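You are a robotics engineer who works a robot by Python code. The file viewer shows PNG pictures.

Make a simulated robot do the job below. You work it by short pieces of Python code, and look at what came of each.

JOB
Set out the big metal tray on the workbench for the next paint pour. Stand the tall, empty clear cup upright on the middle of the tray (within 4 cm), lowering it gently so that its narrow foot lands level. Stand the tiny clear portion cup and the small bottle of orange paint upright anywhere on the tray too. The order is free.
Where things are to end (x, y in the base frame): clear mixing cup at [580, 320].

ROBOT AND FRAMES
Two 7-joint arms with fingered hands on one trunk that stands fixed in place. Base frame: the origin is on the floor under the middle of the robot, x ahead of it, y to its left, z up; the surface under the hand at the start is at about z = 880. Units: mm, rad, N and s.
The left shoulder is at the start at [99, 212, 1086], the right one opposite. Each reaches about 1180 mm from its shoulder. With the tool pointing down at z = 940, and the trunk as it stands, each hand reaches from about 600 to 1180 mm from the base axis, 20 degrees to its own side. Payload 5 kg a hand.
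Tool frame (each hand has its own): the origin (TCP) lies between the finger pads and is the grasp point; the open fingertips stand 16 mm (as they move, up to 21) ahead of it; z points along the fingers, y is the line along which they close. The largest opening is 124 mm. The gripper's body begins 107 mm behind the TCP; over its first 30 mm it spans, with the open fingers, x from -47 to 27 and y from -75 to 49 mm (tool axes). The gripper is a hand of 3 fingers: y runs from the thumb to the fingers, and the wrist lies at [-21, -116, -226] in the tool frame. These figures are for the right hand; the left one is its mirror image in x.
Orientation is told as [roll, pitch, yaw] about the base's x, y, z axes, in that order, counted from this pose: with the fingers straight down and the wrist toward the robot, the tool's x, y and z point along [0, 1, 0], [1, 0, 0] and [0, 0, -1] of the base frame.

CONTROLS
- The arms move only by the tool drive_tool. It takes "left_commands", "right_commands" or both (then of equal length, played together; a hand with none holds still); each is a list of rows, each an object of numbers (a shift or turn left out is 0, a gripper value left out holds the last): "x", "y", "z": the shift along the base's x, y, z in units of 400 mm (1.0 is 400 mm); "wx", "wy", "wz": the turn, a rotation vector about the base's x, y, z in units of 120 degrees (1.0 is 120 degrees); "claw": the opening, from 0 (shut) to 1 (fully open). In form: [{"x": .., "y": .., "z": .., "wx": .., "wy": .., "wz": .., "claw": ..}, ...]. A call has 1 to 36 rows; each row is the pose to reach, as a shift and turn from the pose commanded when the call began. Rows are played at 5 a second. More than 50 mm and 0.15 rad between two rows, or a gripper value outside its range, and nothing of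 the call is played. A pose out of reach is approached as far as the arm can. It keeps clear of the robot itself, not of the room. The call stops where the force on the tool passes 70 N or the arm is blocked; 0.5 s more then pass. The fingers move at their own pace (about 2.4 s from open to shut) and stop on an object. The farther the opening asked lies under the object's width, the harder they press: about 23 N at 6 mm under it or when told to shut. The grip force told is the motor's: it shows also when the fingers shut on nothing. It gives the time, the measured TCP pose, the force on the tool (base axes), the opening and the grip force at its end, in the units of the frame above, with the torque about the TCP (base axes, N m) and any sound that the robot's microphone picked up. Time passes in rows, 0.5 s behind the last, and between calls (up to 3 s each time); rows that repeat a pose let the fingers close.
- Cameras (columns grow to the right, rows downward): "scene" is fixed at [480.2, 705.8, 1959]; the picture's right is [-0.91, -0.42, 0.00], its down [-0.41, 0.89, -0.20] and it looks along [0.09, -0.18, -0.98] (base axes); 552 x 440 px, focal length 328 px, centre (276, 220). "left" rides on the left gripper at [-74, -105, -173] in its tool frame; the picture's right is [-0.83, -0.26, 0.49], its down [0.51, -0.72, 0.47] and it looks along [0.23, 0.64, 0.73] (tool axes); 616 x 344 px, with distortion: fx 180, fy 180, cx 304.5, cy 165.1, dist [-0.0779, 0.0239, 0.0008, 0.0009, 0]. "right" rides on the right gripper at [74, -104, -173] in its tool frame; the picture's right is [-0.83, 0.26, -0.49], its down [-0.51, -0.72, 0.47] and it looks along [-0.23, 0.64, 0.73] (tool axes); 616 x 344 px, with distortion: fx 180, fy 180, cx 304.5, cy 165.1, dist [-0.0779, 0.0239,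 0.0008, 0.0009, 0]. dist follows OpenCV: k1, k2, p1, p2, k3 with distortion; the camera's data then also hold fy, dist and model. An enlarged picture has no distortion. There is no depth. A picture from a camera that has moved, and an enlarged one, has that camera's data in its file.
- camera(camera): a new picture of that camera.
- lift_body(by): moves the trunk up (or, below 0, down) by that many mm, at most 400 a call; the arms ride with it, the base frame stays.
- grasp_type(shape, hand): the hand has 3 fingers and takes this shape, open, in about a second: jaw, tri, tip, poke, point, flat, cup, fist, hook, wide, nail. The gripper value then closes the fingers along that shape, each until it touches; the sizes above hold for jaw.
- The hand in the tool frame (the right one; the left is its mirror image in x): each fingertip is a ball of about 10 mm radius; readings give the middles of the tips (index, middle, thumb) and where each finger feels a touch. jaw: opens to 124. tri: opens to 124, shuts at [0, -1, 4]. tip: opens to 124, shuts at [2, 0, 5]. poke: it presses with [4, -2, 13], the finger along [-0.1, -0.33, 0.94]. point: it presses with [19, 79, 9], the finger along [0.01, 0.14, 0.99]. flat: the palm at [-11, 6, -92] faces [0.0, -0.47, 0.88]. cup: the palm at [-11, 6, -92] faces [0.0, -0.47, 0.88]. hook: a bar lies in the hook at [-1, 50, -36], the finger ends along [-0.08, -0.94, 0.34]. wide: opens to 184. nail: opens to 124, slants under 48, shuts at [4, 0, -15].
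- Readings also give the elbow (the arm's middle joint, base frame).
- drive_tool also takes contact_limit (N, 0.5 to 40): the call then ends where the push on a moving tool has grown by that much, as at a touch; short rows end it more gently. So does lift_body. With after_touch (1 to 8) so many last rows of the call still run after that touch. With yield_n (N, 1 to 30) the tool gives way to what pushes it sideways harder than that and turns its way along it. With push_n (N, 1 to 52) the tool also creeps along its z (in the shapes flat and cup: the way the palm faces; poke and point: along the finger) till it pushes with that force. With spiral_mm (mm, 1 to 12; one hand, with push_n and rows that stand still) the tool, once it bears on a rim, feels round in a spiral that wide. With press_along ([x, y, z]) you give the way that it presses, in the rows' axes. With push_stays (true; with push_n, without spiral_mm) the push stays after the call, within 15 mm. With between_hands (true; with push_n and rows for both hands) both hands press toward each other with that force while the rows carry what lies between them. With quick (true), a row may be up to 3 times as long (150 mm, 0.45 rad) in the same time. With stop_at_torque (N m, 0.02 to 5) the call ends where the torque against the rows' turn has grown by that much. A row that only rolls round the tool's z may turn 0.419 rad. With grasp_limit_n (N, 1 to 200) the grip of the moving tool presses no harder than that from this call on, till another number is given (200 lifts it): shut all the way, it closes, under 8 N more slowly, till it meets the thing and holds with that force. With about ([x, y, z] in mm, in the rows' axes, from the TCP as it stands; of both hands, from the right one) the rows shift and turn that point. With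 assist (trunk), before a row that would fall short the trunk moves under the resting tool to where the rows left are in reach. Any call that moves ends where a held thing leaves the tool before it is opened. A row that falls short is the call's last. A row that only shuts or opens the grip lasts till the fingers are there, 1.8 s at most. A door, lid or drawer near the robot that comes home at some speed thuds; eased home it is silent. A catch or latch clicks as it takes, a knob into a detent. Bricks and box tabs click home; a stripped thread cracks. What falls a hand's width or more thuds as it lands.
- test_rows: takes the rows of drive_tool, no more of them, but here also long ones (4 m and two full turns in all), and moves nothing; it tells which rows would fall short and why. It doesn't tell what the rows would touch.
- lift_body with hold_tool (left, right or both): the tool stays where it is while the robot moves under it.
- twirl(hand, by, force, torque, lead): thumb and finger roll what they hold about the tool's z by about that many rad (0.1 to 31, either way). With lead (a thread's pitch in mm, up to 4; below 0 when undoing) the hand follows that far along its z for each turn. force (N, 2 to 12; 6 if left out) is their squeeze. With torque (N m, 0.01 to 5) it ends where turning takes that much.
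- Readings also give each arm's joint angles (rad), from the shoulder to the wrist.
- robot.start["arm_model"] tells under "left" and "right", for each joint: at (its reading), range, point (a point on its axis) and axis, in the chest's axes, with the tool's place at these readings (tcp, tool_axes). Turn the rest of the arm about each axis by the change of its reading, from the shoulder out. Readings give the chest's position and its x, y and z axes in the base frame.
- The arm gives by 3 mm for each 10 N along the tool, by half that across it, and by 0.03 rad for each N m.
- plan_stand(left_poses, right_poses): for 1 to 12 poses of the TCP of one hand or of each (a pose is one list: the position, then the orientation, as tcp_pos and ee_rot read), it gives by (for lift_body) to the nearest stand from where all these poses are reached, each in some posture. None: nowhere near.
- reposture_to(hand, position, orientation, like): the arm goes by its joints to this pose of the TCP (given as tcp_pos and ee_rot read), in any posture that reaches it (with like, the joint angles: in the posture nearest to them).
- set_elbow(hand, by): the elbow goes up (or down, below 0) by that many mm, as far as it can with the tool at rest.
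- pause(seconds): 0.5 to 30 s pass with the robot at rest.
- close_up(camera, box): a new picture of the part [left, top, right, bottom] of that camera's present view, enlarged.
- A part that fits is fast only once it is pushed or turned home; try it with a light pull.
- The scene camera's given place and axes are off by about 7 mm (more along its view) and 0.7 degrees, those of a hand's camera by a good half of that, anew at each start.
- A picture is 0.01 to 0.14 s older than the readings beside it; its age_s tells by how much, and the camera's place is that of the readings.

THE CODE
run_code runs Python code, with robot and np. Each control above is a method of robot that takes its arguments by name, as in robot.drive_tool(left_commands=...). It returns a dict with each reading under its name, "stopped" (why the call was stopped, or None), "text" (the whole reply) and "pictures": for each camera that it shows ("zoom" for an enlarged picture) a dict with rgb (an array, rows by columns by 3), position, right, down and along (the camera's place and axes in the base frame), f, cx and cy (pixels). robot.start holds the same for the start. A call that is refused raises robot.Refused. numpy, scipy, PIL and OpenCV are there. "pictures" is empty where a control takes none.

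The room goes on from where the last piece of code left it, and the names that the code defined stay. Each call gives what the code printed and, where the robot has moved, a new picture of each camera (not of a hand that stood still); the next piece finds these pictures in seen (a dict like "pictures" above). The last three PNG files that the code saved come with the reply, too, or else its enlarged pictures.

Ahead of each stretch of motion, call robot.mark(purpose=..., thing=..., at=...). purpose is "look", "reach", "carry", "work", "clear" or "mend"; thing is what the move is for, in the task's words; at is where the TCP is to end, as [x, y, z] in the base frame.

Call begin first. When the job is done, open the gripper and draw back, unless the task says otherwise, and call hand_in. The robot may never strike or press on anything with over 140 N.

Request:
begin()

```text
The code runs in /workdir/runs/start0.
time_s: 0.0
left_tcp_pos: [445.9, 668.7, 1166.0]
left_ee_rot: [0.002, 0.0, 0.001]
left_force: [0.1, -0.2, 0.2]
left_wrist_torque: [0.05, 0.03, 0.0]
left_opening: 123.6
left_grip_force: 0.0
left_shape: jaw
left_fingertips: [[-8.6, 71.1, 4.4], [16.4, 71.4, 5.5], [0.5, -71.9, 1.5]]
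left_joint angles: [0.445, 1.351, 1.199, 1.847, 1.52, -1.951, 0.075]
left_elbow: [98.9, 686.4, 1012.8]
right_tcp_pos: [600.0, 29.9, 1147.9]
right_ee_rot: [0.001, -0.002, 0.001]
right_force: [-0.3, -0.2, -0.3]
right_wrist_torque: [0.01, 0.03, -0.03]
right_opening: 123.4
right_grip_force: 0.1
right_shape: jaw
right_fingertips: [[8.8, 71.2, 3.6], [-15.5, 72.0, 5.8], [0.1, -71.5, 1.3]]
right_joint angles: [2.391, 0.447, -1.072, 2.079, -1.817, 2.007, -1.669]
right_elbow: [531.5, -388.3, 1187.9]
trunk travel left (down, up): [-275.0, 288.0]
chest position: [82.6, 0.5, 1098.0]
chest axes: [[0.8074, 0.0, -0.59], [0.0, 1.0, 0.0], [0.59, 0.0, 0.8074]]
at 0 s; pictures: scene, right, left
```

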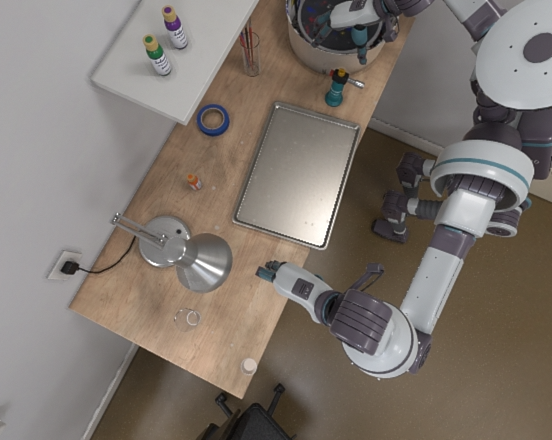

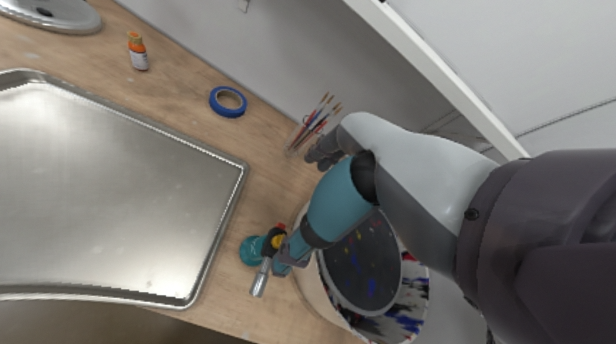

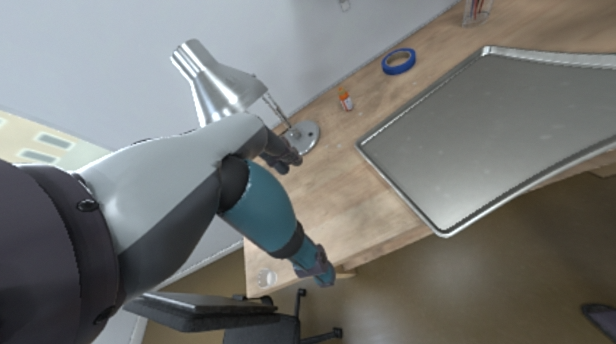

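```python
import numpy as np, cv2
from PIL import Image
print(robot.start.keys())
for k,v in robot.start['pictures'].items():
    print(k, {a:(b if a!='rgb' else b.shape) for a,b in v.items()})
print(robot.start['arm_model'])
z1=robot.close_up(camera='scene', box=[150,280,280,390])
z2=robot.close_up(camera='scene', box=[100,140,260,300])
z3=robot.close_up(camera='scene', box=[210,80,390,260])
for z in (z1,z2,z3):
    print(z['text']); print({a:(b if a!='rgb' else b.shape) for a,b in z['pictures']['zoom'].items()})
```

```text
dict_keys(['stopped', 'text', 'time_s', 'left_tcp_pos', 'left_ee_rot', 'left_force', 'left_wrist_torque', 'left_opening', 'left_grip_force', 'left_shape', 'left_fingertips', 'left_joint angles', 'left_elbow', 'right_tcp_pos', 'right_ee_rot', 'right_force', 'right_wrist_torque', 'right_opening', 'right_grip_force', 'right_shape', 'right_fingertips', 'right_joint angles', 'right_elbow', 'trunk travel left (down, up)', 'chest position', 'chest axes', 'pictures', 'arm_model'])
scene {'position': array([ 480.2,  705.8, 1959. ]), 'right': array([-0.9068, -0.4216,  0.    ]), 'down': array([-0.4129,  0.888 , -0.2027]), 'along': array([ 0.0854, -0.1838, -0.9792]), 'f': 328.0, 'cx': 276.0, 'cy': 220.0, 'age_s': 0.076, 'rgb': (440, 552, 3)}
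right {'position': array([ 495. ,  102.6, 1322.1]), 'right': array([ 0.2623, -0.83  ,  0.4922]), 'down': array([-0.7202, -0.5079, -0.4726]), 'along': array([ 0.6423, -0.2305, -0.731 ]), 'f': 180.0, 'cx': 304.5, 'cy': 165.1, 'fy': 180.0, 'dist': array([-0.0779,  0.0239,  0.0008,  0.0009,  0.    ]), 'model': 'radial', 'age_s': 0.091, 'rgb': (344, 616, 3)}
left {'position': array([ 340.6,  595.1, 1338.7]), 'right': array([-0.2633, -0.8296, -0.4924]), 'down': array([-0.7215,  0.5082, -0.4704]), 'along': array([ 0.6404,  0.2314, -0.7323]), 'f': 180.0, 'cx': 304.5, 'cy': 165.1, 'fy': 180.0, 'dist': array([-0.0779,  0.0239,  0.0008,  0.0009,  0.    ]), 'model': 'radial', 'age_s': 0.098, 'rgb': (344, 616, 3)}
{'left': {'at': [0.44471, 1.35054, 1.19974, 1.84726, 1.51948, -1.9511, 0.07592], 'range': [[-1.15192, 2.96706], [-0.40143, 2.56563], [-2.56563, 2.56563], [0.03491, 2.51327], [-2.86234, 2.86234], [-2.00713, 2.00713], [-3.00197, 3.00197]], 'point': [[20.0, 127.9, 0.0], [20.0, 211.7, 0.0], [33.5, 351.8, -28.3], [62.7, 685.9, -59.3], [53.0, 711.6, 83.9], [26.8, 690.5, 382.3], [79.5, 690.5, 366.3]], 'axis': [[0.0, -1.0, 0.0], [0.9027, 0.0, 0.4302], [-0.094, -0.9758, 0.1973], [0.9935, -0.0792, 0.0815], [0.0871, 0.0704, -0.9937], [-0.022, -0.9971, -0.0726], [-0.9571, 0.0, 0.2897]], 'slides': [False, False, False, False, False, False, False], 'tcp': [253.4, 669.1, 268.5], 'tool_axes': [[0.0001, 1.0, 0.0001], [0.8074, -0.0001, 0.59], [0.59, 0.0, -0.8074]]}, 'right': {'at': [2.39023, 0.44715, -1.07076, 2.07921, -1.81741, 2.008, -1.66888], 'range': [[-1.15192, 2.96706], [-0.40143, 2.56563], [-2.56563, 2.56563], [0.03491, 2.51327], [-2.86234, 2.86234], [-2.00713, 2.00713], [-3.00197, 3.00197]], 'point': [[20.0, -128.0, 0.0], [20.0, -211.7, 0.0], [108.3, -273.8, 94.6], [311.2, -390.2, 336.9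], [275.3, -262.5, 397.5], [161.4, 8.2, 459.8], [214.0, 8.2, 443.9]], 'axis': [[0.0, -1.0, 0.0], [0.7308, 0.0, -0.6826], [0.6155, -0.4325, 0.6589], [-0.7828, -0.4323, 0.4475], [-0.3793, 0.9017, 0.2074], [-0.2872, 0.0984, -0.9528], [0.9575, -0.0003, -0.2886]], 'slides': [False, False, False, False, False, False, False], 'tcp': [388.0, 29.5, 346.3], 'tool_axes': [[0.0004, 1.0, 0.0003], [0.8067, -0.0005, 0.591], [0.591, 0.0, -0.8067]]}}
4.00 times; it has an f, cx and cy of its own
{'position': array([ 480.2,  705.8, 1959. ]), 'right': array([-0.9068, -0.4216,  0.    ]), 'down': array([-0.4129,  0.888 , -0.2027]), 'along': array([ 0.0854, -0.1838, -0.9792]), 'f': 1311.9, 'cx': 520.0, 'cy': -240.0, 'age_s': 0.076, 'rgb': (440, 552, 3)}
2.75 times; it has an f, cx and cy of its own
{'position': array([ 480.2,  705.8, 1959. ]), 'right': array([-0.9068, -0.4216,  0.    ]), 'down': array([-0.4129,  0.888 , -0.2027]), 'along': array([ 0.0854, -0.1838, -0.9792]), 'f': 901.9, 'cx': 540.0, 'cy': 220.0, 'age_s': 0.076, 'rgb': (440, 552, 3)}
2.44 times; it has an f, cx and cy of its own
{'position': array([ 480.2,  705.8, 1959. ]), 'right': array([-0.9068, -0.4216,  0.    ]), 'down': array([-0.4129,  0.888 , -0.2027]), 'along': array([ 0.0854, -0.1838, -0.9792]), 'f': 801.7, 'cx': 217.3, 'cy': 342.2, 'age_s': 0.076, 'rgb': (440, 552, 3)}
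at 0 s; pictures: 002_zoom.png, 003_zoom.png, 004_zoom.png
```

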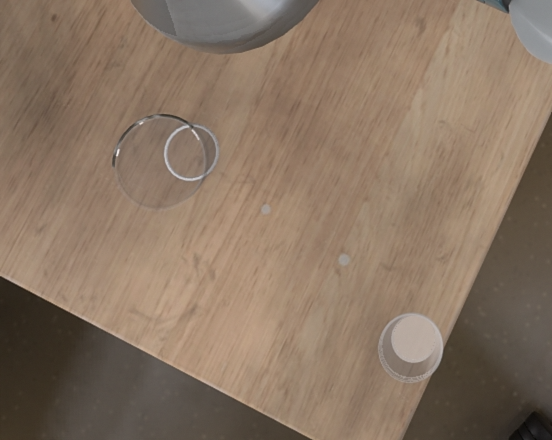

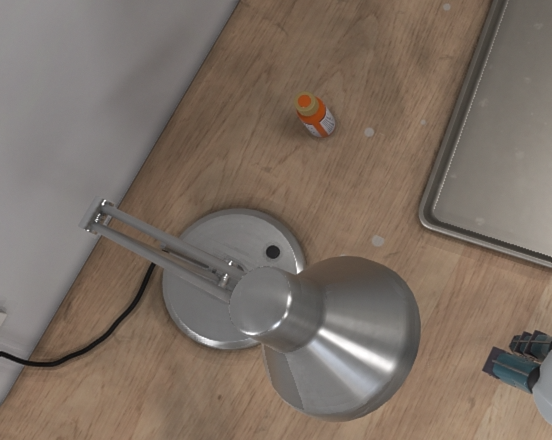

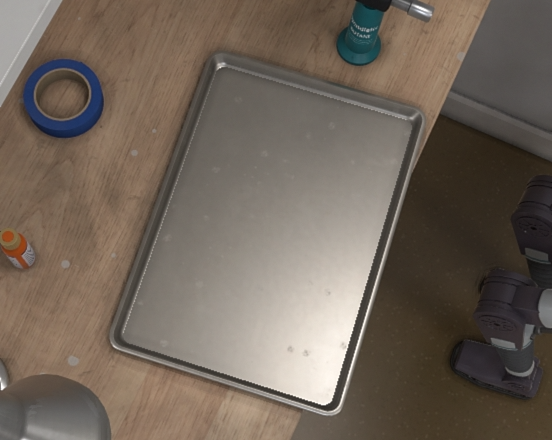

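```python
def ray(c,u,v):
    f=c['f']; fy=c.get('fy',f)
    if 'dist' in c and c['dist'] is not None:
        K=np.array([[f,0,c['cx']],[0,fy,c['cy']],[0,0,1.]])
        p=cv2.undistortPointsIter(np.array([[[u,v]]],float),K,np.array(c['dist'],float),None,None,(cv2.TERM_CRITERIA_COUNT|cv2.TERM_CRITERIA_EPS,100,1e-9))[0,0]
    else: p=np.array([(u-c['cx'])/f,(v-c['cy'])/fy])
    d=c['right']*p[0]+c['down']*p[1]+c['along']
    return np.array(c['position'],float),d/np.linalg.norm(d)
def onz(c,u,v,z):
    o,d=ray(c,u,v); return o+d*(z-o[2])/d[2]
def proj(c,P):
    P=np.atleast_2d(P)-c['position']
    x=P@c['right']/(P@c['along']); y=P@c['down']/(P@c['along'])
    if 'dist' in c and c['dist'] is not None:
        k1,k2,p1,p2,k3=c['dist']; r2=x*x+y*y; s=1+k1*r2+k2*r2**2+k3*r2**3
        x,y=x*s+2*p1*x*y+p2*(r2+2*x*x), y*s+p1*(r2+2*y*y)+2*p2*x*y
    return np.stack([c['f']*x+c['cx'],c.get('fy',c['f'])*y+c['cy']],-1)
def tri(*rays):
    A=np.zeros((3,3));b=np.zeros(3)
    for o,d in rays:
        M=np.eye(3)-np.outer(d,d);A+=M;b+=M@o
    p=np.linalg.solve(A,b)
    return p,[np.linalg.norm(np.cross(p-o,d)) for o,d in rays]
np.set_printoptions(precision=1,suppress=True)
S=robot.start['pictures']['scene'];L0=robot.start['pictures']['left'];R0=robot.start['pictures']['right']
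Z1,Z2,Z3=[z['pictures']['zoom'] for z in (z1,z2,z3)]
print('tall foot',onz(Z1,191.5,152.5,880),'r',np.linalg.norm(onz(Z1,191.5,152.5,880)-onz(Z1,219,152.5,880)))
print('portion foot',onz(Z1,414,338,880),'r',np.linalg.norm(onz(Z1,414,338,880)-onz(Z1,438,338,880)))
print('bottle',onz(Z2,321,123,880))
print('lamp base',onz(Z2,234,278,895))
for p in [(215,52),(427,112),(340,417),(108,343)]: print('tray',onz(Z3,*p,900))
for p in [(220,67),(413,122),(330,404),(123,339)]: print('tray in',onz(Z3,*p,882))
for p in [(69,308),(243,399),(187,120),(372,115)]: print('bench',onz(S,*p,880))
a=robot.close_up(camera='left', box=[235,245,315,305])['pictures']['zoom']
b=robot.close_up(camera='left', box=[150,20,390,180])['pictures']['zoom']
c=robot.close_up(camera='right', box=[90,10,190,90])['pictures']['zoom']
ZLa,ZLb,ZRc=a,b,c
```

```text
tall foot [676.2 900.3 880. ] r 21.751642477731494
portion foot [456.7 949.7 880. ] r 18.474049088542632
bottle [874.7 506.4 880. ]
lamp base [873.2 723.3 895. ]
tray [757.8 116.5 900. ]
tray [442.   74.5 900. ]
tray [382.7 530.2 900. ]
tray [705.8 570.2 900. ]
tray in [745.5 125.6 882. ]
tray in [453.9  87.  882. ]
tray in [400.2 516.8 882. ]
tray in [693.4 554.2 882. ]
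bench [1051.1 1040.4  880. ]
bench [ 432.  1045.6  880. ]
bench [1018.1  305.8  880. ]
bench [423.8   7.8 880. ]
at 0 s; pictures: 005_zoom.png, 006_zoom.png, 007_zoom.png
```

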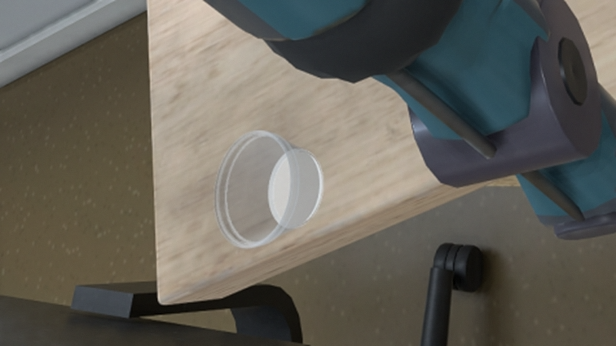

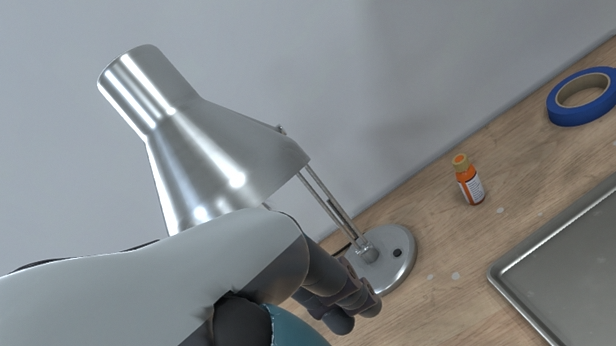

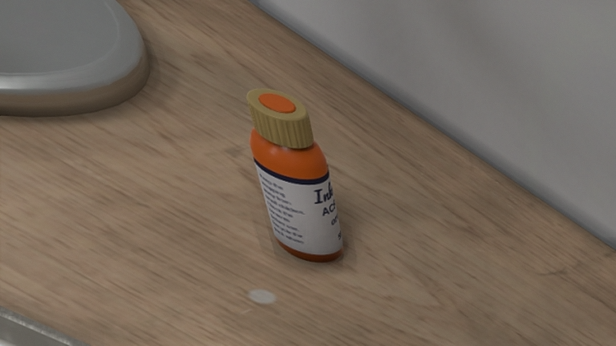

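```python
print('bottle top',tri(ray(Z2,305,100),ray(ZRc,277,102),ray(ZLb,459,158)))
print('bottle top S-R',tri(ray(Z2,305,100),ray(ZRc,277,102)))
print('bottle top L-R',tri(ray(ZLb,459,158),ray(ZRc,277,102)))
print('spot',tri(ray(Z2,369,132),ray(ZRc,262,297),ray(ZLb,500,210)))
print('spot',onz(Z2,369,132,880),onz(ZRc,262,297,880),onz(ZLb,500,210,880))
print('spot2',tri(ray(Z2,377,241),ray(ZLb,455,275)))
print('button',tri(ray(Z2,273,252),ray(ZLb,397,252)))
print('portion foot',tri(ray(Z1,414,338),ray(ZLa,296,188)))
print('portion rim',tri(ray(Z1,410.5,347.5),ray(ZLa,256,189)))
print('lamp top',tri(ray(Z2,261,300),ray(ZLb,127,62)))
print('lamp shade',tri(ray(Z2,342,338),ray(ZLb,245,205)))
print('lamp elbow',tri(ray(Z2,98,217),ray(ZLb,281,130)))
print('bench corner',tri(ray(S,243,399),ray(ZLa,160,304)))
Za=robot.close_up(camera='scene', box=[150,290,242,363])['pictures']['zoom']
Zb=robot.close_up(camera='scene', box=[205,330,297,403])['pictures']['zoom']
Zc=robot.close_up(camera='scene', box=[150,145,242,218])['pictures']['zoom']
```

```text
bottle top (array([869.2, 505.5, 973. ]), [np.float64(1.6949997793572864), np.float64(4.253687194122097), np.float64(5.340733061931109)])
bottle top S-R (array([870.1, 506.9, 976.2]), [np.float64(1.2304649920633486), np.float64(1.2304649920637605)])
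bottle top L-R (array([866.7, 504. , 974.6]), [np.float64(4.599222509391651), np.float64(4.59922250939217)])
spot (array([814. , 489.3, 879.7]), [np.float64(2.415047708238266), np.float64(4.677823553370411), np.float64(6.218494931660006)])
spot [814.9 491.5 880. ] [819.3 493.3 880. ] [806.5 486.6 880. ]
spot2 (array([746.9, 606.7, 866.2]), [np.float64(2.5768323263436805), np.float64(2.5768323263437547)])
button (array([848.6, 674.2, 889.2]), [np.float64(1.8779509608193123), np.float64(1.8779509608191312)])
portion foot (array([454.3, 955. , 861.1]), [np.float64(2.262254971892038), np.float64(2.262254971892006)])
portion rim (array([454.2, 955. , 893.3]), [np.float64(2.5002983641877816), np.float64(2.5002983641878087)])
lamp top (array([ 690.9,  720. , 1323.2]), [np.float64(2.141624669383479), np.float64(2.1416246693835164)])
lamp shade (array([ 652.5,  724.1, 1207.8]), [np.float64(0.3741693098621223), np.float64(0.37416930986195734)])
lamp elbow (array([ 923.1,  715.1, 1146.8]), [np.float64(7.417609912940875), np.float64(7.417609912940937)])
bench corner (array([ 429.5, 1051.9,  862.3]), [np.float64(1.8282512995597173), np.float64(1.828251299559879)])
at 0 s; pictures: 008_zoom.png, 009_zoom.png, 010_zoom.png
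```

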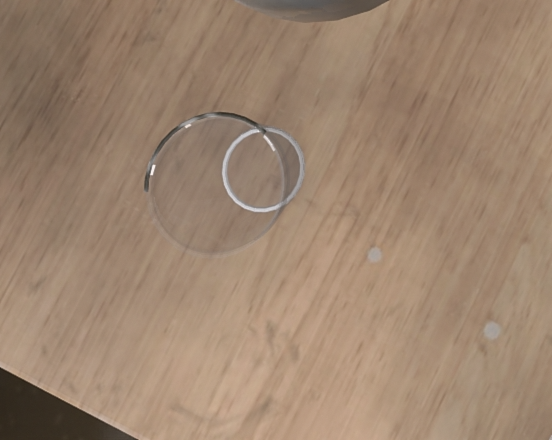

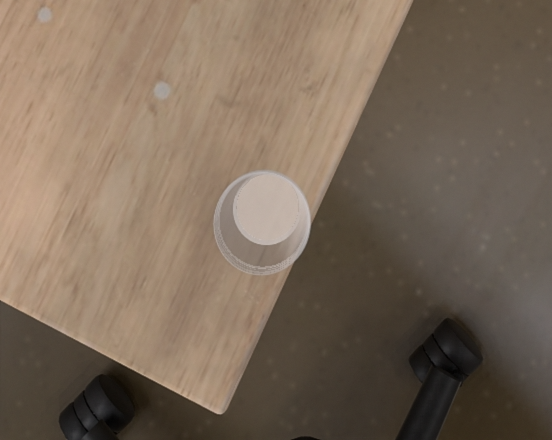

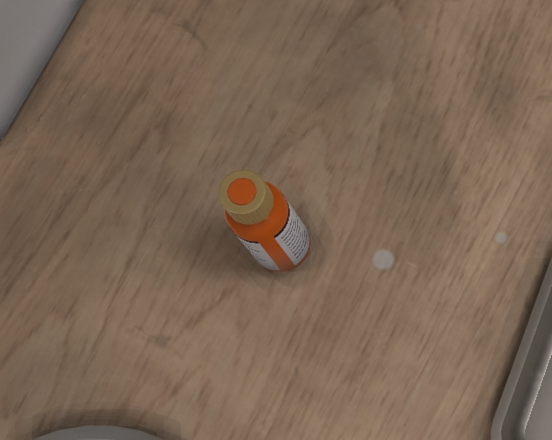

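```python
from scipy.spatial.transform import Rotation as Rot, Slerp
from scipy.optimize import least_squares
from scipy.interpolate import CubicSpline, PchipInterpolator
RB=np.array([[0,1,0],[1,0,0],[0,0,-1.]]).T
def Rof(rpy): return Rot.from_euler('xyz',rpy).as_matrix()@RB
# tall cup height from scene
for zt in (875,880):
    foot=onz(Za,263.5,170,zt+2)
    hs=np.arange(60,180,1.); e=[np.linalg.norm(onz(Za,216,183,zt+h)[:2]-foot[:2]) for h in hs]
    h=hs[np.argmin(e)]; print('tall',foot,h,min(e),'rim r',np.linalg.norm(onz(Za,216,183,zt+h)-onz(Za,287,183,zt+h)))
    foot=onz(Zb,267,209,zt+1)
    hs=np.arange(10,80,1.); e=[np.linalg.norm(onz(Zb,262,223,zt+h)[:2]-foot[:2]) for h in hs]
    h=hs[np.argmin(e)]; print('portion',foot,h,min(e),'rim r',np.linalg.norm(onz(Zb,262,223,zt+h)-onz(Zb,311,223,zt+h)))
st=robot.start
def rows_for(cur_p,cur_rpy,wps,claw0=None,vmax=42,wmax=0.12,ease=True,n=None):
    # wps: list of (pos,rpy,claw); smooth path through them
    P=np.array([cur_p]+[w[0] for w in wps],float); A=np.array([cur_rpy]+[w[1] for w in wps],float)
    C=np.array([claw0 if claw0 is not None else 1]+[w[2] if w[2] is not None else np.nan for w in wps],float)
    d=np.maximum(np.linalg.norm(np.diff(P,axis=0),axis=1),np.linalg.norm(np.diff(A,axis=0),axis=1)*vmax/wmax)+1e-6
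    s=np.r_[0,np.cumsum(d)]
    fp=PchipInterpolator(s,P);fa=PchipInterpolator(s,A)
    R0_=Rof(cur_rpy)
    N=n or max(2,int(np.ceil(s[-1]/vmax)))
    while True:
        t=np.arange(1,N+1)/N
        if ease:
            k=min(3.0/N,0.5); tt=np.linspace(0,1,2001); v=np.minimum(1,np.minimum(tt,1-tt)/k); u=np.cumsum(v);u/=u[-1]; t=np.interp(t,tt,u)
        pp=fp(t*s[-1]);aa=fa(t*s[-1])
        dp=np.linalg.norm(np.diff(np.vstack([P[0],pp]),axis=0),axis=1).max(); da=np.linalg.norm(np.diff(np.vstack([A[0],aa]),axis=0),axis=1).max()
        if (dp<=vmax*1.05 and da<=wmax*1.05) or n: break
        N+=1
    rows=[]
    for i in range(N):
        w=Rot.from_matrix(Rof(aa[i])@R0_.T).as_rotvec()/np.radians(120); q=(pp[i]-P[0])/400
        r=dict(x=float(q[0]),y=float(q[1]),z=float(q[2]),wx=float(w[0]),wy=float(w[1]),wz=float(w[2]))
        if not np.isnan(C).any(): r['claw']=float(np.clip(np.interp(t[i]*s[-1],s,C),0,1))
        rows.append(r)
    return rows,pp
p0=st['left_tcp_pos'];a0=st['left_ee_rot']
for yaw in (0,0.3,0.6):
    rows,pp=rows_for(p0,a0,[([456,950,1010],[0,0,yaw],.7),([456,950,908],[0,0,yaw],.7)])
    print(yaw,len(rows),robot.test_rows(left_commands=rows)['text'])
for yaw in (-0.3,0,0.3):
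    rows,pp=rows_for(p0,a0,[([480,850,1080],[0,0,yaw],1),([676,900,1050],[0,0,yaw],1),([676,900,965],[0,0,yaw],1)])
    print(yaw,len(rows),robot.test_rows(left_commands=rows)['text'])
rows,pp=rows_for(p0,a0,[([500,500,1050],[0,0,0],1),([580,320,965],[0,0,0],1),([872,505,1000],[0,0,0],1),([872,505,940],[0,0,0],1)])
print(len(rows),robot.test_rows(left_commands=rows)['text'])
```

```text
tall [676.6 900.9 877. ] 93.0 2.021508607121652 rim r 34.34151013902444
portion [456.4 951.  876. ] 32.0 0.11696458396204208 rim r 24.481189647893952
tall [675.7 900.  882. ] 93.0 2.0095327152821194 rim r 34.16824318574992
portion [456.5 949.9 881. ] 31.0 0.1420158268683393 rim r 24.388105276609213
0 17 every row is in reach
left fingertips at the last pose, as now bent (base frame): [[527.0, 941.0, 903.0], [527.0, 966.0, 902.0], [384.0, 951.0, 905.0]]
0.3 17 every row is in reach
left fingertips at the last pose, as now bent (base frame): [[526.0, 963.0, 903.0], [519.0, 987.0, 902.0], [387.0, 929.0, 905.0]]
0.6 17 every row is in reach
left fingertips at the last pose, as now bent (base frame): [[520.0, 983.0, 903.0], [506.0, 1004.0, 902.0], [396.0, 910.0, 905.0]]
-0.3 19 every row is in reach
left fingertips at the last pose, as now bent (base frame): [[741.0, 871.0, 960.0], [748.0, 895.0, 959.0], [607.0, 922.0, 962.0]]
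0 19 every row is in reach
left fingertips at the last pose, as now bent (base frame): [[747.0, 891.0, 960.0], [747.0, 916.0, 959.0], [604.0, 901.0, 962.0]]
0.3 19 every row is in reach
left fingertips at the last pose, as now bent (base frame): [[746.0, 913.0, 960.0], [739.0, 937.0, 959.0], [607.0, 879.0, 962.0]]
30 every row is in reach
left fingertips at the last pose, as now bent (base frame): [[943.0, 496.0, 935.0], [943.0, 521.0, 934.0], [800.0, 506.0, 937.0]]
at 0 s; pictures: scene
```

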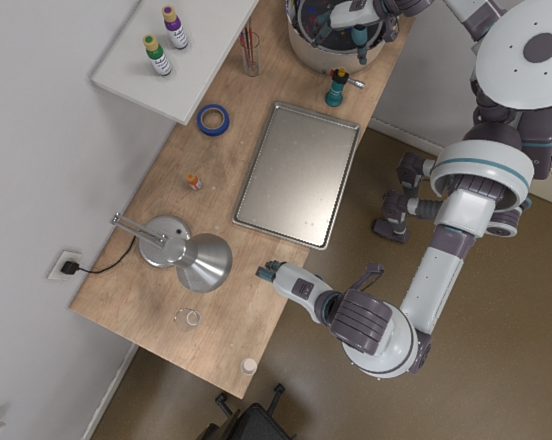

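```python
Rt0=Rof(st['left_ee_rot']);T0=np.array(st['left_tcp_pos'])
camT=dict(p=Rt0.T@(L0['position']-T0),r=Rt0.T@L0['right'],d=Rt0.T@L0['down'],a=Rt0.T@L0['along'])
print(camT)
def camat(p,rpy):
    R=Rof(rpy);c=dict(L0);c['position']=np.array(p)+R@camT['p'];c['right']=R@camT['r'];c['down']=R@camT['d'];c['along']=R@camT['a'];return c
def circ(x,y,z,r,n=48):
    t=np.linspace(0,2*np.pi,n);return np.c_[x+r*np.cos(t),y+r*np.sin(t),np.full(n,z)]
def draw(img,c,P,col,s=1):
    q=proj(c,P)*s
    cv2.polylines(img,[np.round(q*16).astype(np.int32)],False,col,1,cv2.LINE_AA,4)
ims=[]
for p,a in [([456,950,990],[0,0,0]),([456,950,990],[0,0,0.5]),([440,930,990],[0,0,0.5]),([450,930,980],[0,0,0.8])]:
    c=camat(p,a);im=L0['rgb'].copy()
    for P in (circ(456,950,880,18),circ(456,950,912,25),circ(676,900,880,22),circ(676,900,975,34)): draw(im,c,P,(255,0,0))
    ims.append(im)
Image.fromarray(np.vstack([np.hstack(ims[:2]),np.hstack(ims[2:])])).save('pred.png')
AM=st['arm_model']['left']
def fk(q,rd):
    Rc=np.array(rd['chest axes']).T;pc=np.array(rd['chest position'])
    R=np.eye(3);t=np.zeros(3);pts=[]
    for i in range(7):
        p=np.array(AM['point'][i]);ax=np.array(AM['axis'][i]);ax=ax/np.linalg.norm(ax)
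        pts.append(R@p+t)
        Ri=Rot.from_rotvec(ax*(q[i]-AM['at'][i])).as_matrix()
        t=t+R@(p-Ri@p);R=R@Ri
    tcp=R@np.array(AM['tcp'])+t;ax=R@np.array(AM['tool_axes']).T
    return np.array(pts)@Rc.T+pc,Rc@tcp+pc,Rc@ax
print(fk(st['left_joint angles'],st))
```

```text
{'p': array([ -73.1, -105.4, -172.8]), 'r': array([-0.8, -0.3,  0.5]), 'd': array([ 0.5, -0.7,  0.5]), 'a': array([0.2, 0.6, 0.7])}
(array([[  98.7,  128.4, 1086.2],
       [  98.7,  212.2, 1086.2],
       [  93. ,  352.3, 1055.4],
       [  98.3,  686.4, 1013.3],
       [ 175. ,  712.1, 1134.6],
       [ 330.1,  690.9, 1391. ],
       [ 363.1,  690.9, 1346.9]]), array([ 445.8,  669.5, 1165.3]), array([[ 0.,  1., -0.],
       [ 1., -0.,  0.],
       [ 0., -0., -1.]]))
at 0 s; pictures: pred.png
```

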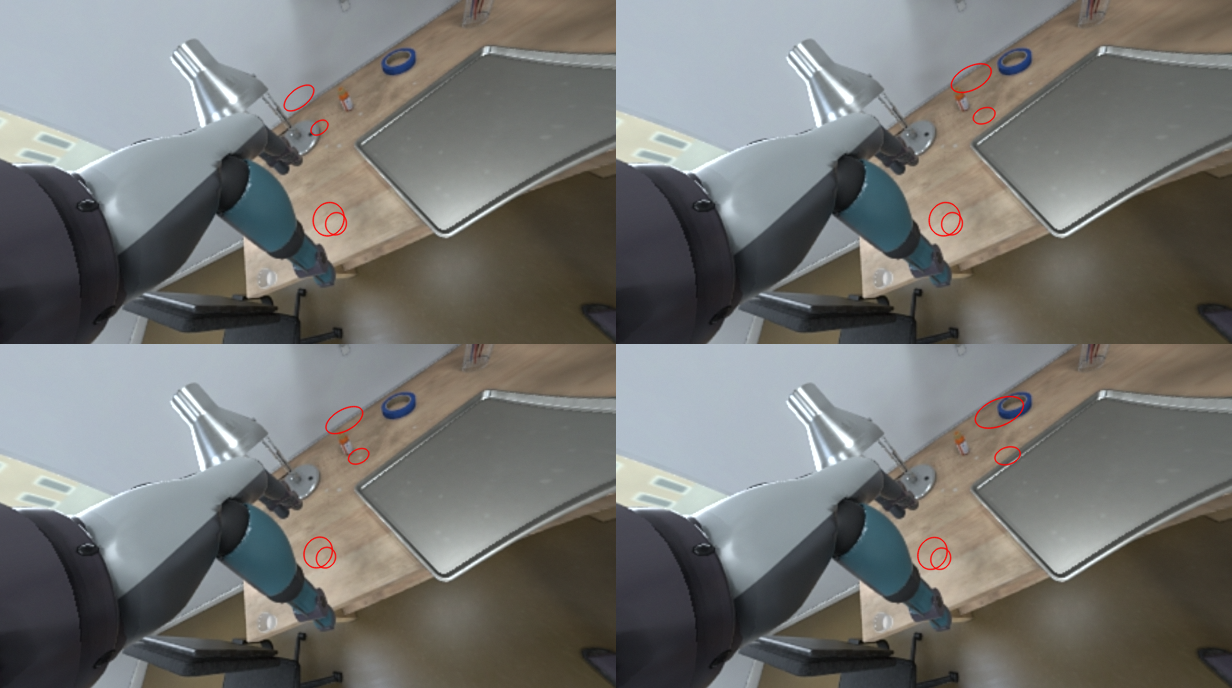

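```python
last=st; claw=1.0
def go(wps,vmax=42,wmax=0.12,n=None,extra=0,**kw):
    global last,claw
    rows,pp=rows_for(last['left_tcp_pos'],last['left_ee_rot'],[(w[0],w[1],w[2]) for w in wps],claw0=claw,vmax=vmax,wmax=wmax,n=n)
    rows+= [dict(rows[-1]) for _ in range(extra)]
    last=robot.drive_tool(left_commands=rows,**kw)
    if wps[-1][2] is not None: claw=wps[-1][2]
    show(last,len(rows));return last
def show(r,n=None):
    print('rows',n,'stopped',r['stopped'])
    print('\n'.join(l for l in r['text'].split('\n') if not l.startswith('right_')))
robot.mark(purpose='reach',thing='tiny clear portion cup',at=[456,950,908])
r=go([([448,800,1085],[0,0,0.12],0.85),([456,950,975],[0,0,0.3],0.68)])
L1=r['pictures']['left'];S1=r['pictures']['scene'];rd1=r
```

```text
rows 11 stopped None
time_s: 2.8
left_tcp_pos: [455.7, 949.6, 975.4]
left_ee_rot: [-0.003, 0.001, 0.294]
left_force: [-0.4, -0.4, 0.0]
left_wrist_torque: [-0.01, -0.02, -0.01]
left_opening: 84.9
left_grip_force: 0.1
left_shape: jaw
left_fingertips: [[-7.8, 50.8, 4.6], [15.2, 51.6, 4.9], [-0.4, -53.2, 3.6]]
left_joint angles: [0.38, 1.229, 1.107, 1.312, 1.162, -1.609, -0.339]
left_elbow: [83.0, 672.6, 954.9]
left joints allow a turn about the tool's z of: [1.396, -1.745]
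trunk travel left (down, up): [-275.0, 288.0]
chest position: [82.5, -0.1, 1096.7]
chest axes: [[0.8067, 0.0, -0.5909], [0.0, 1.0, 0.0], [0.5909, 0.0, 0.8067]]
Traceback (most recent call last):
  File "code6", line 15, in <module>
    L1=r['pictures']['left'];S1=r['pictures']['scene'];rd1=r
       ~~~~~~~~~~~~~^^^^^^^^
KeyError: 'left'
at 3 s; pictures: scene, left
```

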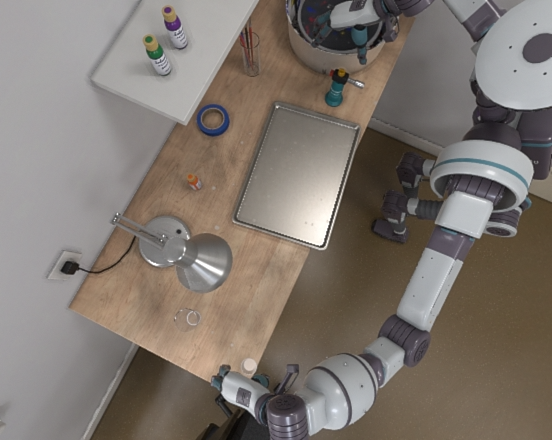

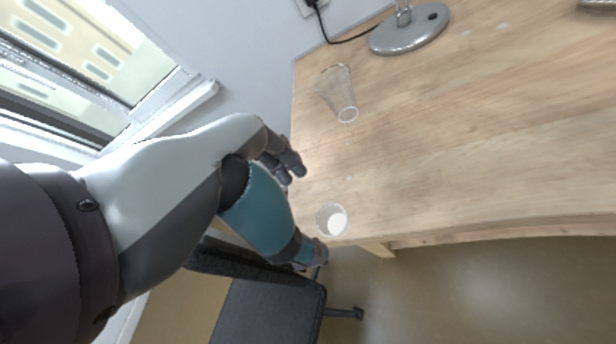

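```python
rd1=last
L1=seen['left'];S1=seen['scene']
A1=robot.close_up(camera='left', box=[280,190,383,248])['pictures']['zoom']
A2=robot.close_up(camera='left', box=[275,55,405,130])['pictures']['zoom']
A3=robot.close_up(camera='left', box=[350,0,530,100])['pictures']['zoom']
```

```text
at 3 s; pictures: 021_zoom.png, 022_zoom.png, 023_zoom.png
```

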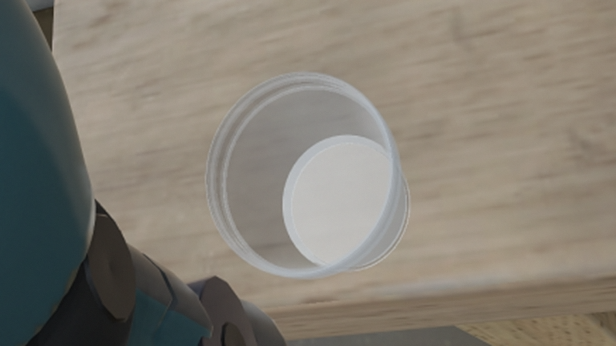

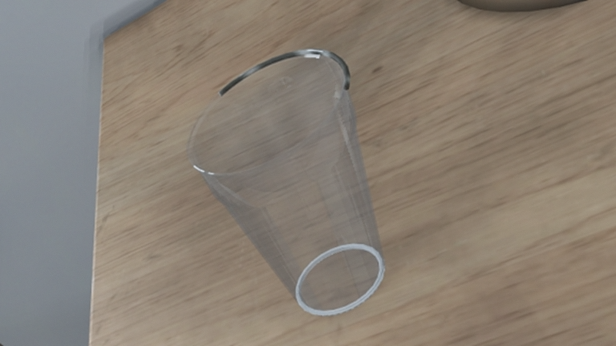

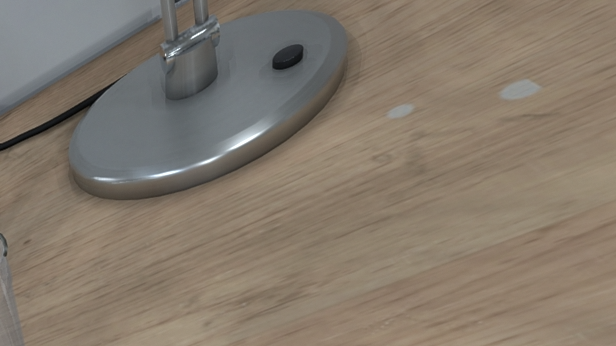

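```python
def adj(c,kind,X):
    e=X[{'S':0,'L':6,'R':12}[kind]:][:6]
    M=np.c_[c['right'],c['down'],c['along']]
    M2=M@Rot.from_rotvec(e[3:]/1000).as_matrix()
    d=dict(c);d['position']=c['position']+M@e[:3];d['right'],d['down'],d['along']=M2.T;return d
def half(c): return c
feats={
 'spot1':([('S',Zc,383,259),('R',ZRc,262,297),('L',ZLb,500,210)],0),
 'spot2':([('S',Z2,377,241),('L',ZLb,455,275),('L',A3,520,90)],0),
 'spot3':([('L',ZLb,430,277),('L',A3,400,111)],0),
 'button':([('S',Z2,273,252),('L',ZLb,397,252),('L',A3,287,53)],None),
 'pfoot':([('S',Zb,267,209),('L',ZLa,296,188),('L',A1,346,203)],1),
 'prim':([('S',Zb,262,223),('L',ZLa,256,189),('L',A1,304,175)],None),
 'tfoot':([('S',Za,263.5,170),('L',A2,340,279)],2),
 'trim':([('S',Za,216,183),('L',A2,270,111)],None),
 'btop':([('S',Zc,241,191),('R',ZRc,277,102),('L',ZLb,459,158)],None),
 'corner':([('S',Zb,222,413),('L',ZLa,160,303)],0),
}
def ba(feats,zprior=(880,6)):
    names=list(feats)
    P0=[tri(*[ray(c,u,v) for k,c,u,v in feats[n][0]])[0] for n in names]
    x0=np.r_[np.zeros(18),880,np.ravel(P0)]
    sig=np.r_[[4,4,7,7,7,7],[2.5,2.5,3,4,4,4],[2.5,2.5,3,4,4,4]]
    def res(x):
        r=list(x[:18]/sig)+[(x[18]-zprior[0])/zprior[1]]
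        P=x[19:].reshape(-1,3)
        for n,p in zip(names,P):
            for k,c,u,v in feats[n][0]:
                q=proj(adj(c,k,x),p)[0]; dist=np.linalg.norm(p-c['position'])
                s=np.hypot(1.2,c['f']*(0.7/dist+0.0015) if k!='S' else 0.5)
                r+=list((q-[u+.5,v+.5])/s)
            if feats[n][1] is not None: r.append((p[2]-x[18]-feats[n][1])/0.7)
        D=dict(zip(names,P))
        for a,b in (('pfoot','prim'),('tfoot','trim')):
            if a in D and b in D: r+=list((D[a]-D[b])[:2]/0.7)
        return np.array(r)
    s=least_squares(res,x0);cov=np.linalg.inv(s.jac.T@s.jac);sd=np.sqrt(np.diag(cov))
    print('cost',s.cost,'n',len(s.fun),'cams',s.x[:18],'zt',s.x[18],sd[18])
    for i,n in enumerate(names): print(n,s.x[19+3*i:22+3*i],sd[19+3*i:22+3*i])
    return s.x,dict(zip(names,s.x[19:].reshape(-1,3)))
X,D=ba(feats)
X_,D_=ba(feats,(880,100))
```

```text
cost 6.268039992288175 n 81 cams [ 1.8  0.1  1.   5.2  2.8 -6.7 -2.3 -1.6  0.8  4.4 -1.3 -0.5 -0.4  2.
  0.8 -2.6  0.  -2.5] zt 881.5627089312752 2.5965598812628294
spot1 [812.1 486.3 881.6] [3.2 2.7 2.7]
spot2 [739.  604.5 881.6] [3.1 2.6 2.6]
spot3 [766.7 642.1 881.5] [3.6 2.8 2.7]
button [838.6 672.  905.8] [3.4 2.8 3. ]
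pfoot [451.8 941.1 882.6] [2.4 2.5 2.7]
prim [451.8 941.1 913.4] [2.3 2.6 3.3]
tfoot [670.6 892.2 883.5] [2.7 2.6 2.7]
trim [671.  891.5 977.1] [2.6 2.5 2.8]
btop [868.1 503.8 973.7] [3.3 2.7 2.7]
corner [ 429.8 1036.5  881.5] [2.5 2.8 2.7]
cost 6.226488133629475 n 81 cams [ 1.8  0.1  0.9  5.3  2.9 -6.8 -2.3 -1.7  0.6  4.4 -1.3 -0.5 -0.5  2.
  0.7 -2.6 -0.1 -2.4] zt 881.9213434462031 2.8787344218469673
spot1 [812.  486.2 882. ] [3.2 2.7 2.9]
spot2 [738.9 604.5 881.9] [3.1 2.6 2.9]
spot3 [766.5 642.1 881.9] [3.7 2.8 2.9]
button [838.5 671.9 906.1] [3.5 2.8 3.2]
pfoot [451.7 941.  883. ] [2.4 2.6 2.9]
prim [451.7 941.  913.7] [2.4 2.6 3.5]
tfoot [670.5 892.1 883.9] [2.7 2.6 2.9]
trim [670.9 891.4 977.4] [2.7 2.6 3. ]
btop [867.9 503.8 974. ] [3.3 2.7 2.9]
corner [ 429.7 1036.4  881.9] [2.5 2.9 3. ]
at 3 s; pictures: none, as the robot has not moved
```

```python
robot.mark(purpose='reach',thing='tiny clear portion cup',at=[452.5,938.7,906])
r=go([([452.7,939.2,940],[0,0,0.3],0.66),([452.5,938.7,906],[0,0,0.3],0.64)],vmax=20)
B1=robot.close_up(camera='left', box=[250,150,400,290])['pictures']['zoom']
c=adj(B1,'L',X);im=B1['rgb'].copy()
R=Rof(last['left_ee_rot'])
for t in last['left_fingertips']:
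    p=np.array(last['left_tcp_pos'])+R@np.array(t);q=proj(c,p)[0];rr=10*c['f']/((p-c['position'])@c['along'])
    cv2.circle(im,tuple(int(round(v)) for v in q),int(rr),(255,0,0),1)
draw(im,c,circ(451.8,941.1,913.4,24.5),(0,255,0));draw(im,c,circ(451.8,941.1,882.5,18.5),(0,255,0))
Image.fromarray(im).resize((im.shape[1]*2,im.shape[0]*2),Image.LANCZOS).save('ov.png')
```

```text
rows 6 stopped None
time_s: 4.3
left_tcp_pos: [452.3, 940.9, 903.8]
left_ee_rot: [-0.002, 0.001, 0.304]
left_force: [0.7, -0.2, -0.5]
left_wrist_torque: [0.02, 0.02, 0.0]
left_opening: 80.8
left_grip_force: 0.1
left_shape: jaw
left_fingertips: [[-8.3, 49.3, 4.7], [15.6, 48.8, 5.5], [-0.2, -49.3, 3.7]]
left_joint angles: [0.344, 1.117, 1.091, 1.389, 1.129, -1.545, -0.335]
left_elbow: [63.8, 655.7, 908.4]
left joints allow a turn about the tool's z of: [1.222, -1.92]
trunk travel left (down, up): [-275.0, 288.0]
chest position: [83.7, 0.1, 1098.6]
chest axes: [[0.8072, -0.0001, -0.5903], [0.0, 1.0, -0.0001], [0.5903, 0.0001, 0.8072]]
at 4 s; pictures: scene, left, ov.png
```

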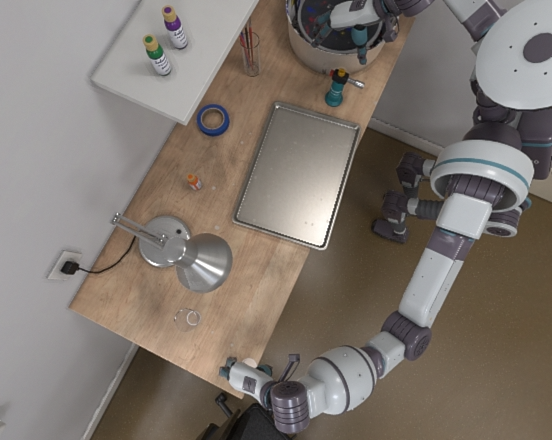

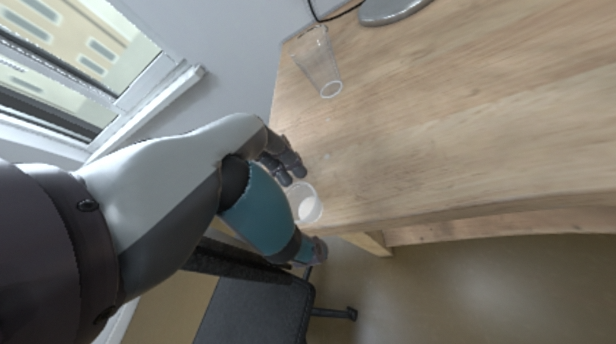

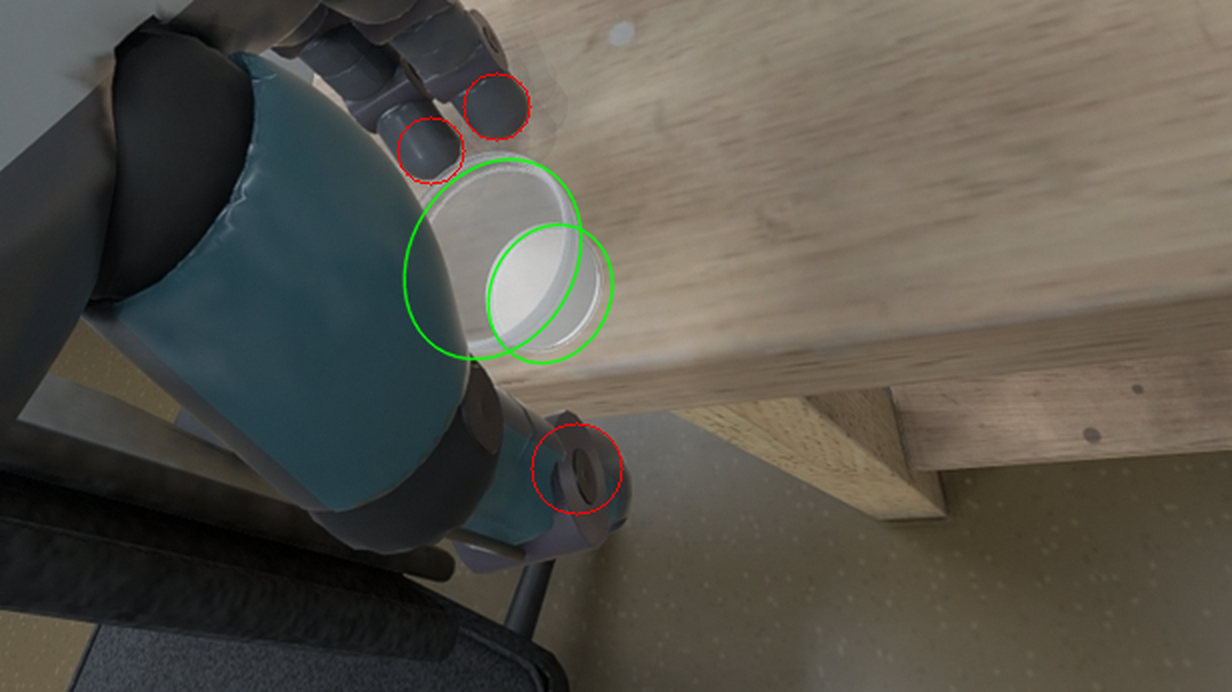

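```python
def grip(c,**kw):
    global last,claw
    last=robot.drive_tool(left_commands=[dict(claw=c)]*kw.pop('n',1),**kw);claw=c;show(last);return last
r=grip(0.0,grasp_limit_n=4,n=2)
B2=robot.close_up(camera='left', box=[250,150,400,290])['pictures']['zoom']
```

```text
rows None stopped None
time_s: 6.8
left_tcp_pos: [452.3, 938.9, 904.2]
left_ee_rot: [-0.002, 0.001, 0.304]
left_force: [-0.9, 0.2, 0.0]
left_mean force: [-0.08, -0.13, 0.13]
left_wrist_torque: [0.04, 0.02, 0.0]
left_opening: 31.9
left_grip_force: 3.3
left_shape: jaw
left_fingertips: [[-7.5, 23.0, 5.1], [15.0, 22.6, 6.0], [0.4, -31.1, 4.5]]
left_touch: [[-5.0, 16.9, 3.1], [11.1, 15.6, 3.2], [0.4, -21.4, 2.4]]
left_joint angles: [0.344, 1.117, 1.091, 1.389, 1.129, -1.545, -0.335]
left_elbow: [61.0, 657.2, 907.3]
left joints allow a turn about the tool's z of: [1.222, -1.92]
trunk travel left (down, up): [-275.0, 288.0]
chest position: [83.6, 0.0, 1098.7]
chest axes: [[0.8073, 0.0, -0.5902], [0.0, 1.0, 0.0], [0.5902, 0.0, 0.8073]]
at 7 s; pictures: scene, left, 028_zoom.png
```

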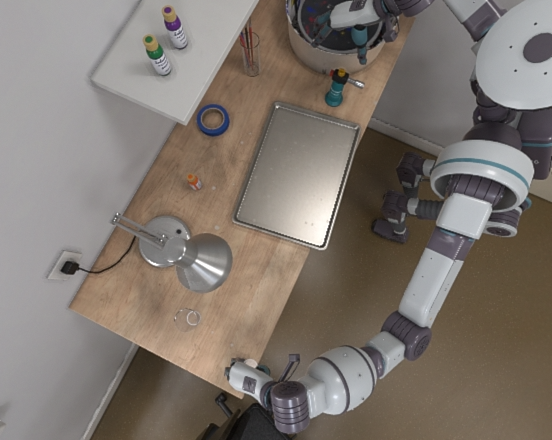

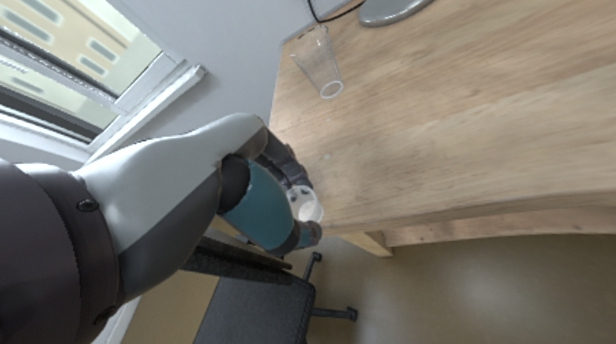

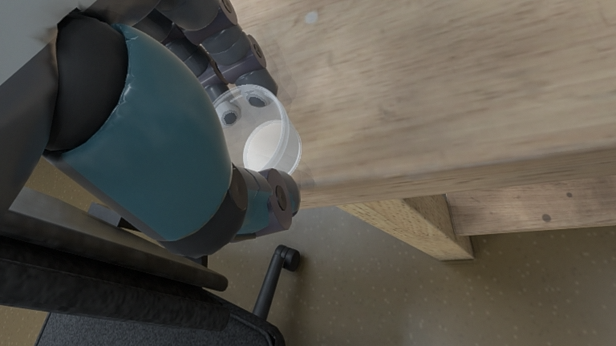

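```python
for p in [(220,67),(413,122),(330,404),(123,339)]: print('tray in',onz(adj(Z3,'S',X),*p,883))
wps=[([453,936,945],[0,0,0.3],0),([458,860,985],[0,0,0.27],0),([472,640,985],[0,0,0.15],0),([488,475,960],[0,0,0.05],0),([490,455,922],[0,0,0.05],0)]
rows,pp=rows_for(last['left_tcp_pos'],last['left_ee_rot'],wps,claw0=0,vmax=38)
t=robot.test_rows(left_commands=rows)['text'];print(t)
if 'every row' in t:
    robot.mark(purpose='carry',thing='tiny clear portion cup',at=[490,455,906])
    r=go(wps,vmax=38)
    C1=robot.close_up(camera='left', box=[250,150,400,290])['pictures']['zoom']
```

```text
tray in [746.2 118.7 883. ]
tray in [454.4  77.9 883. ]
tray in [398.2 508.6 883. ]
tray in [690.9 547.8 883. ]
every row is in reach
left fingertips at the last pose, as now bent (base frame): [[514.0, 449.0, 918.0], [513.0, 472.0, 918.0], [459.0, 454.0, 919.0]]
rows 20 stopped None
time_s: 11.3
left_tcp_pos: [492.4, 455.4, 921.3]
left_ee_rot: [0.002, -0.002, 0.052]
left_force: [0.0, 0.1, -0.1]
left_wrist_torque: [-0.01, 0.01, 0.0]
left_opening: 32.3
left_grip_force: 4.0
left_shape: jaw
left_fingertips: [[-7.5, 23.0, 5.1], [15.0, 22.6, 6.0], [-0.7, -30.7, 4.1]]
left_touch: [[-4.6, 16.9, 3.5], [11.3, 16.1, 3.1], [0.4, -23.0, 1.9]]
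left_joint angles: [0.332, 1.082, 0.787, 2.445, 1.199, -1.663, 0.522]
left_elbow: [64.8, 645.1, 885.8]
left joints allow a turn about the tool's z of: [3.84, -0.349]
trunk travel left (down, up): [-275.0, 288.0]
chest position: [82.5, -0.6, 1096.6]
chest axes: [[0.8068, 0.0, -0.5908], [0.0, 1.0, 0.0], [0.5908, 0.0, 0.8068]]
at 11 s; pictures: scene, left, 032_zoom.png
```

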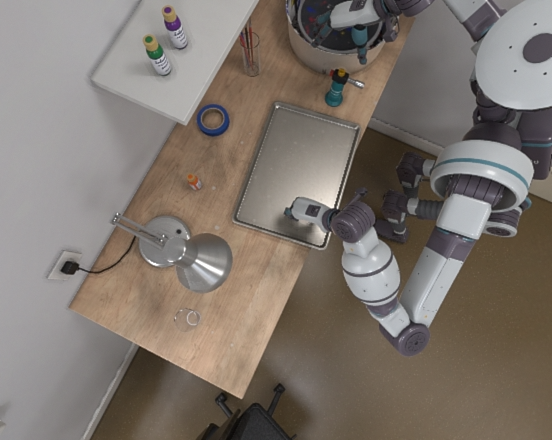

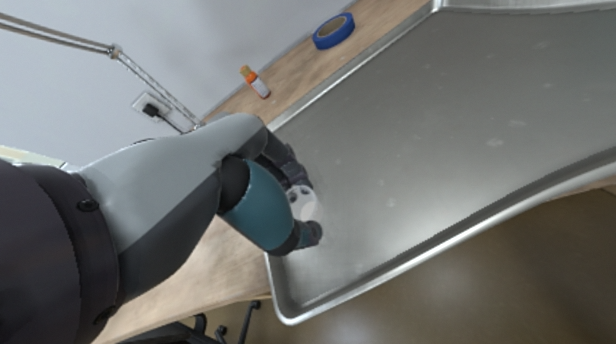

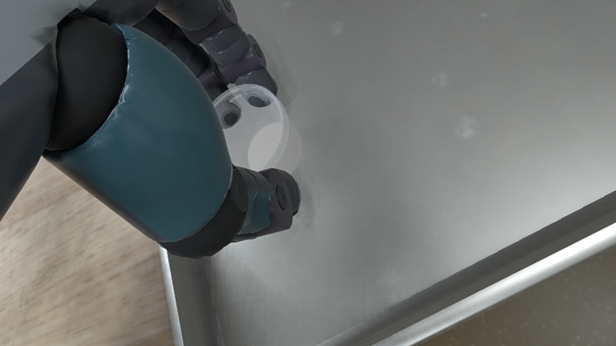

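```python
L2=seen['left'];rd2=last
Zbot=robot.close_up(camera='left', box=[205,50,308,108])['pictures']['zoom']
def lower(zs,**kw):
    global last
    z0=last['left_tcp_pos'][2]
    last=robot.drive_tool(left_commands=[dict(z=(z-z0)/400) for z in zs],**kw);show(last);return last
r=lower([917,913,910,908.5,907.3,906.2,905.2,904.2,903.2],contact_limit=1.5)
C2=robot.close_up(camera='left', box=[250,150,400,290])['pictures']['zoom']
```

```text
rows None stopped stopped in row 7 (left hand): the force on the tool changed by as much as was asked; the commanded pose now lies on the row's line, as far along as the tool got
time_s: 13.1
left_tcp_pos: [490.1, 454.9, 908.9]
left_ee_rot: [0.002, -0.002, 0.052]
left_force: [-0.5, -0.4, 0.5]
left_wrist_torque: [0.02, 0.02, -0.03]
left_opening: 32.5
left_grip_force: 3.7
left_shape: jaw
left_fingertips: [[-7.5, 23.0, 5.1], [15.0, 22.6, 6.0], [-0.7, -30.7, 4.1]]
left_touch: [[-5.1, 17.0, 2.7], [10.5, 16.0, 2.9], [0.4, -21.6, 2.2]]
left_joint angles: [0.314, 1.058, 0.78, 2.452, 1.173, -1.651, 0.51]
left_elbow: [59.0, 643.4, 876.0]
left joints allow a turn about the tool's z of: [3.84, -0.349]
trunk travel left (down, up): [-274.0, 290.0]
chest position: [82.5, -0.7, 1096.6]
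chest axes: [[0.8068, 0.0, -0.5908], [0.0, 1.0, 0.0001], [0.5908, 0.0, 0.8068]]
stopped in row 7 (left hand): the force on the tool changed by as much as was asked; the commanded pose now lies on the row's line, as far along as the tool got
at 13 s; pictures: scene, left, 034_zoom.png, 036_zoom.png
```

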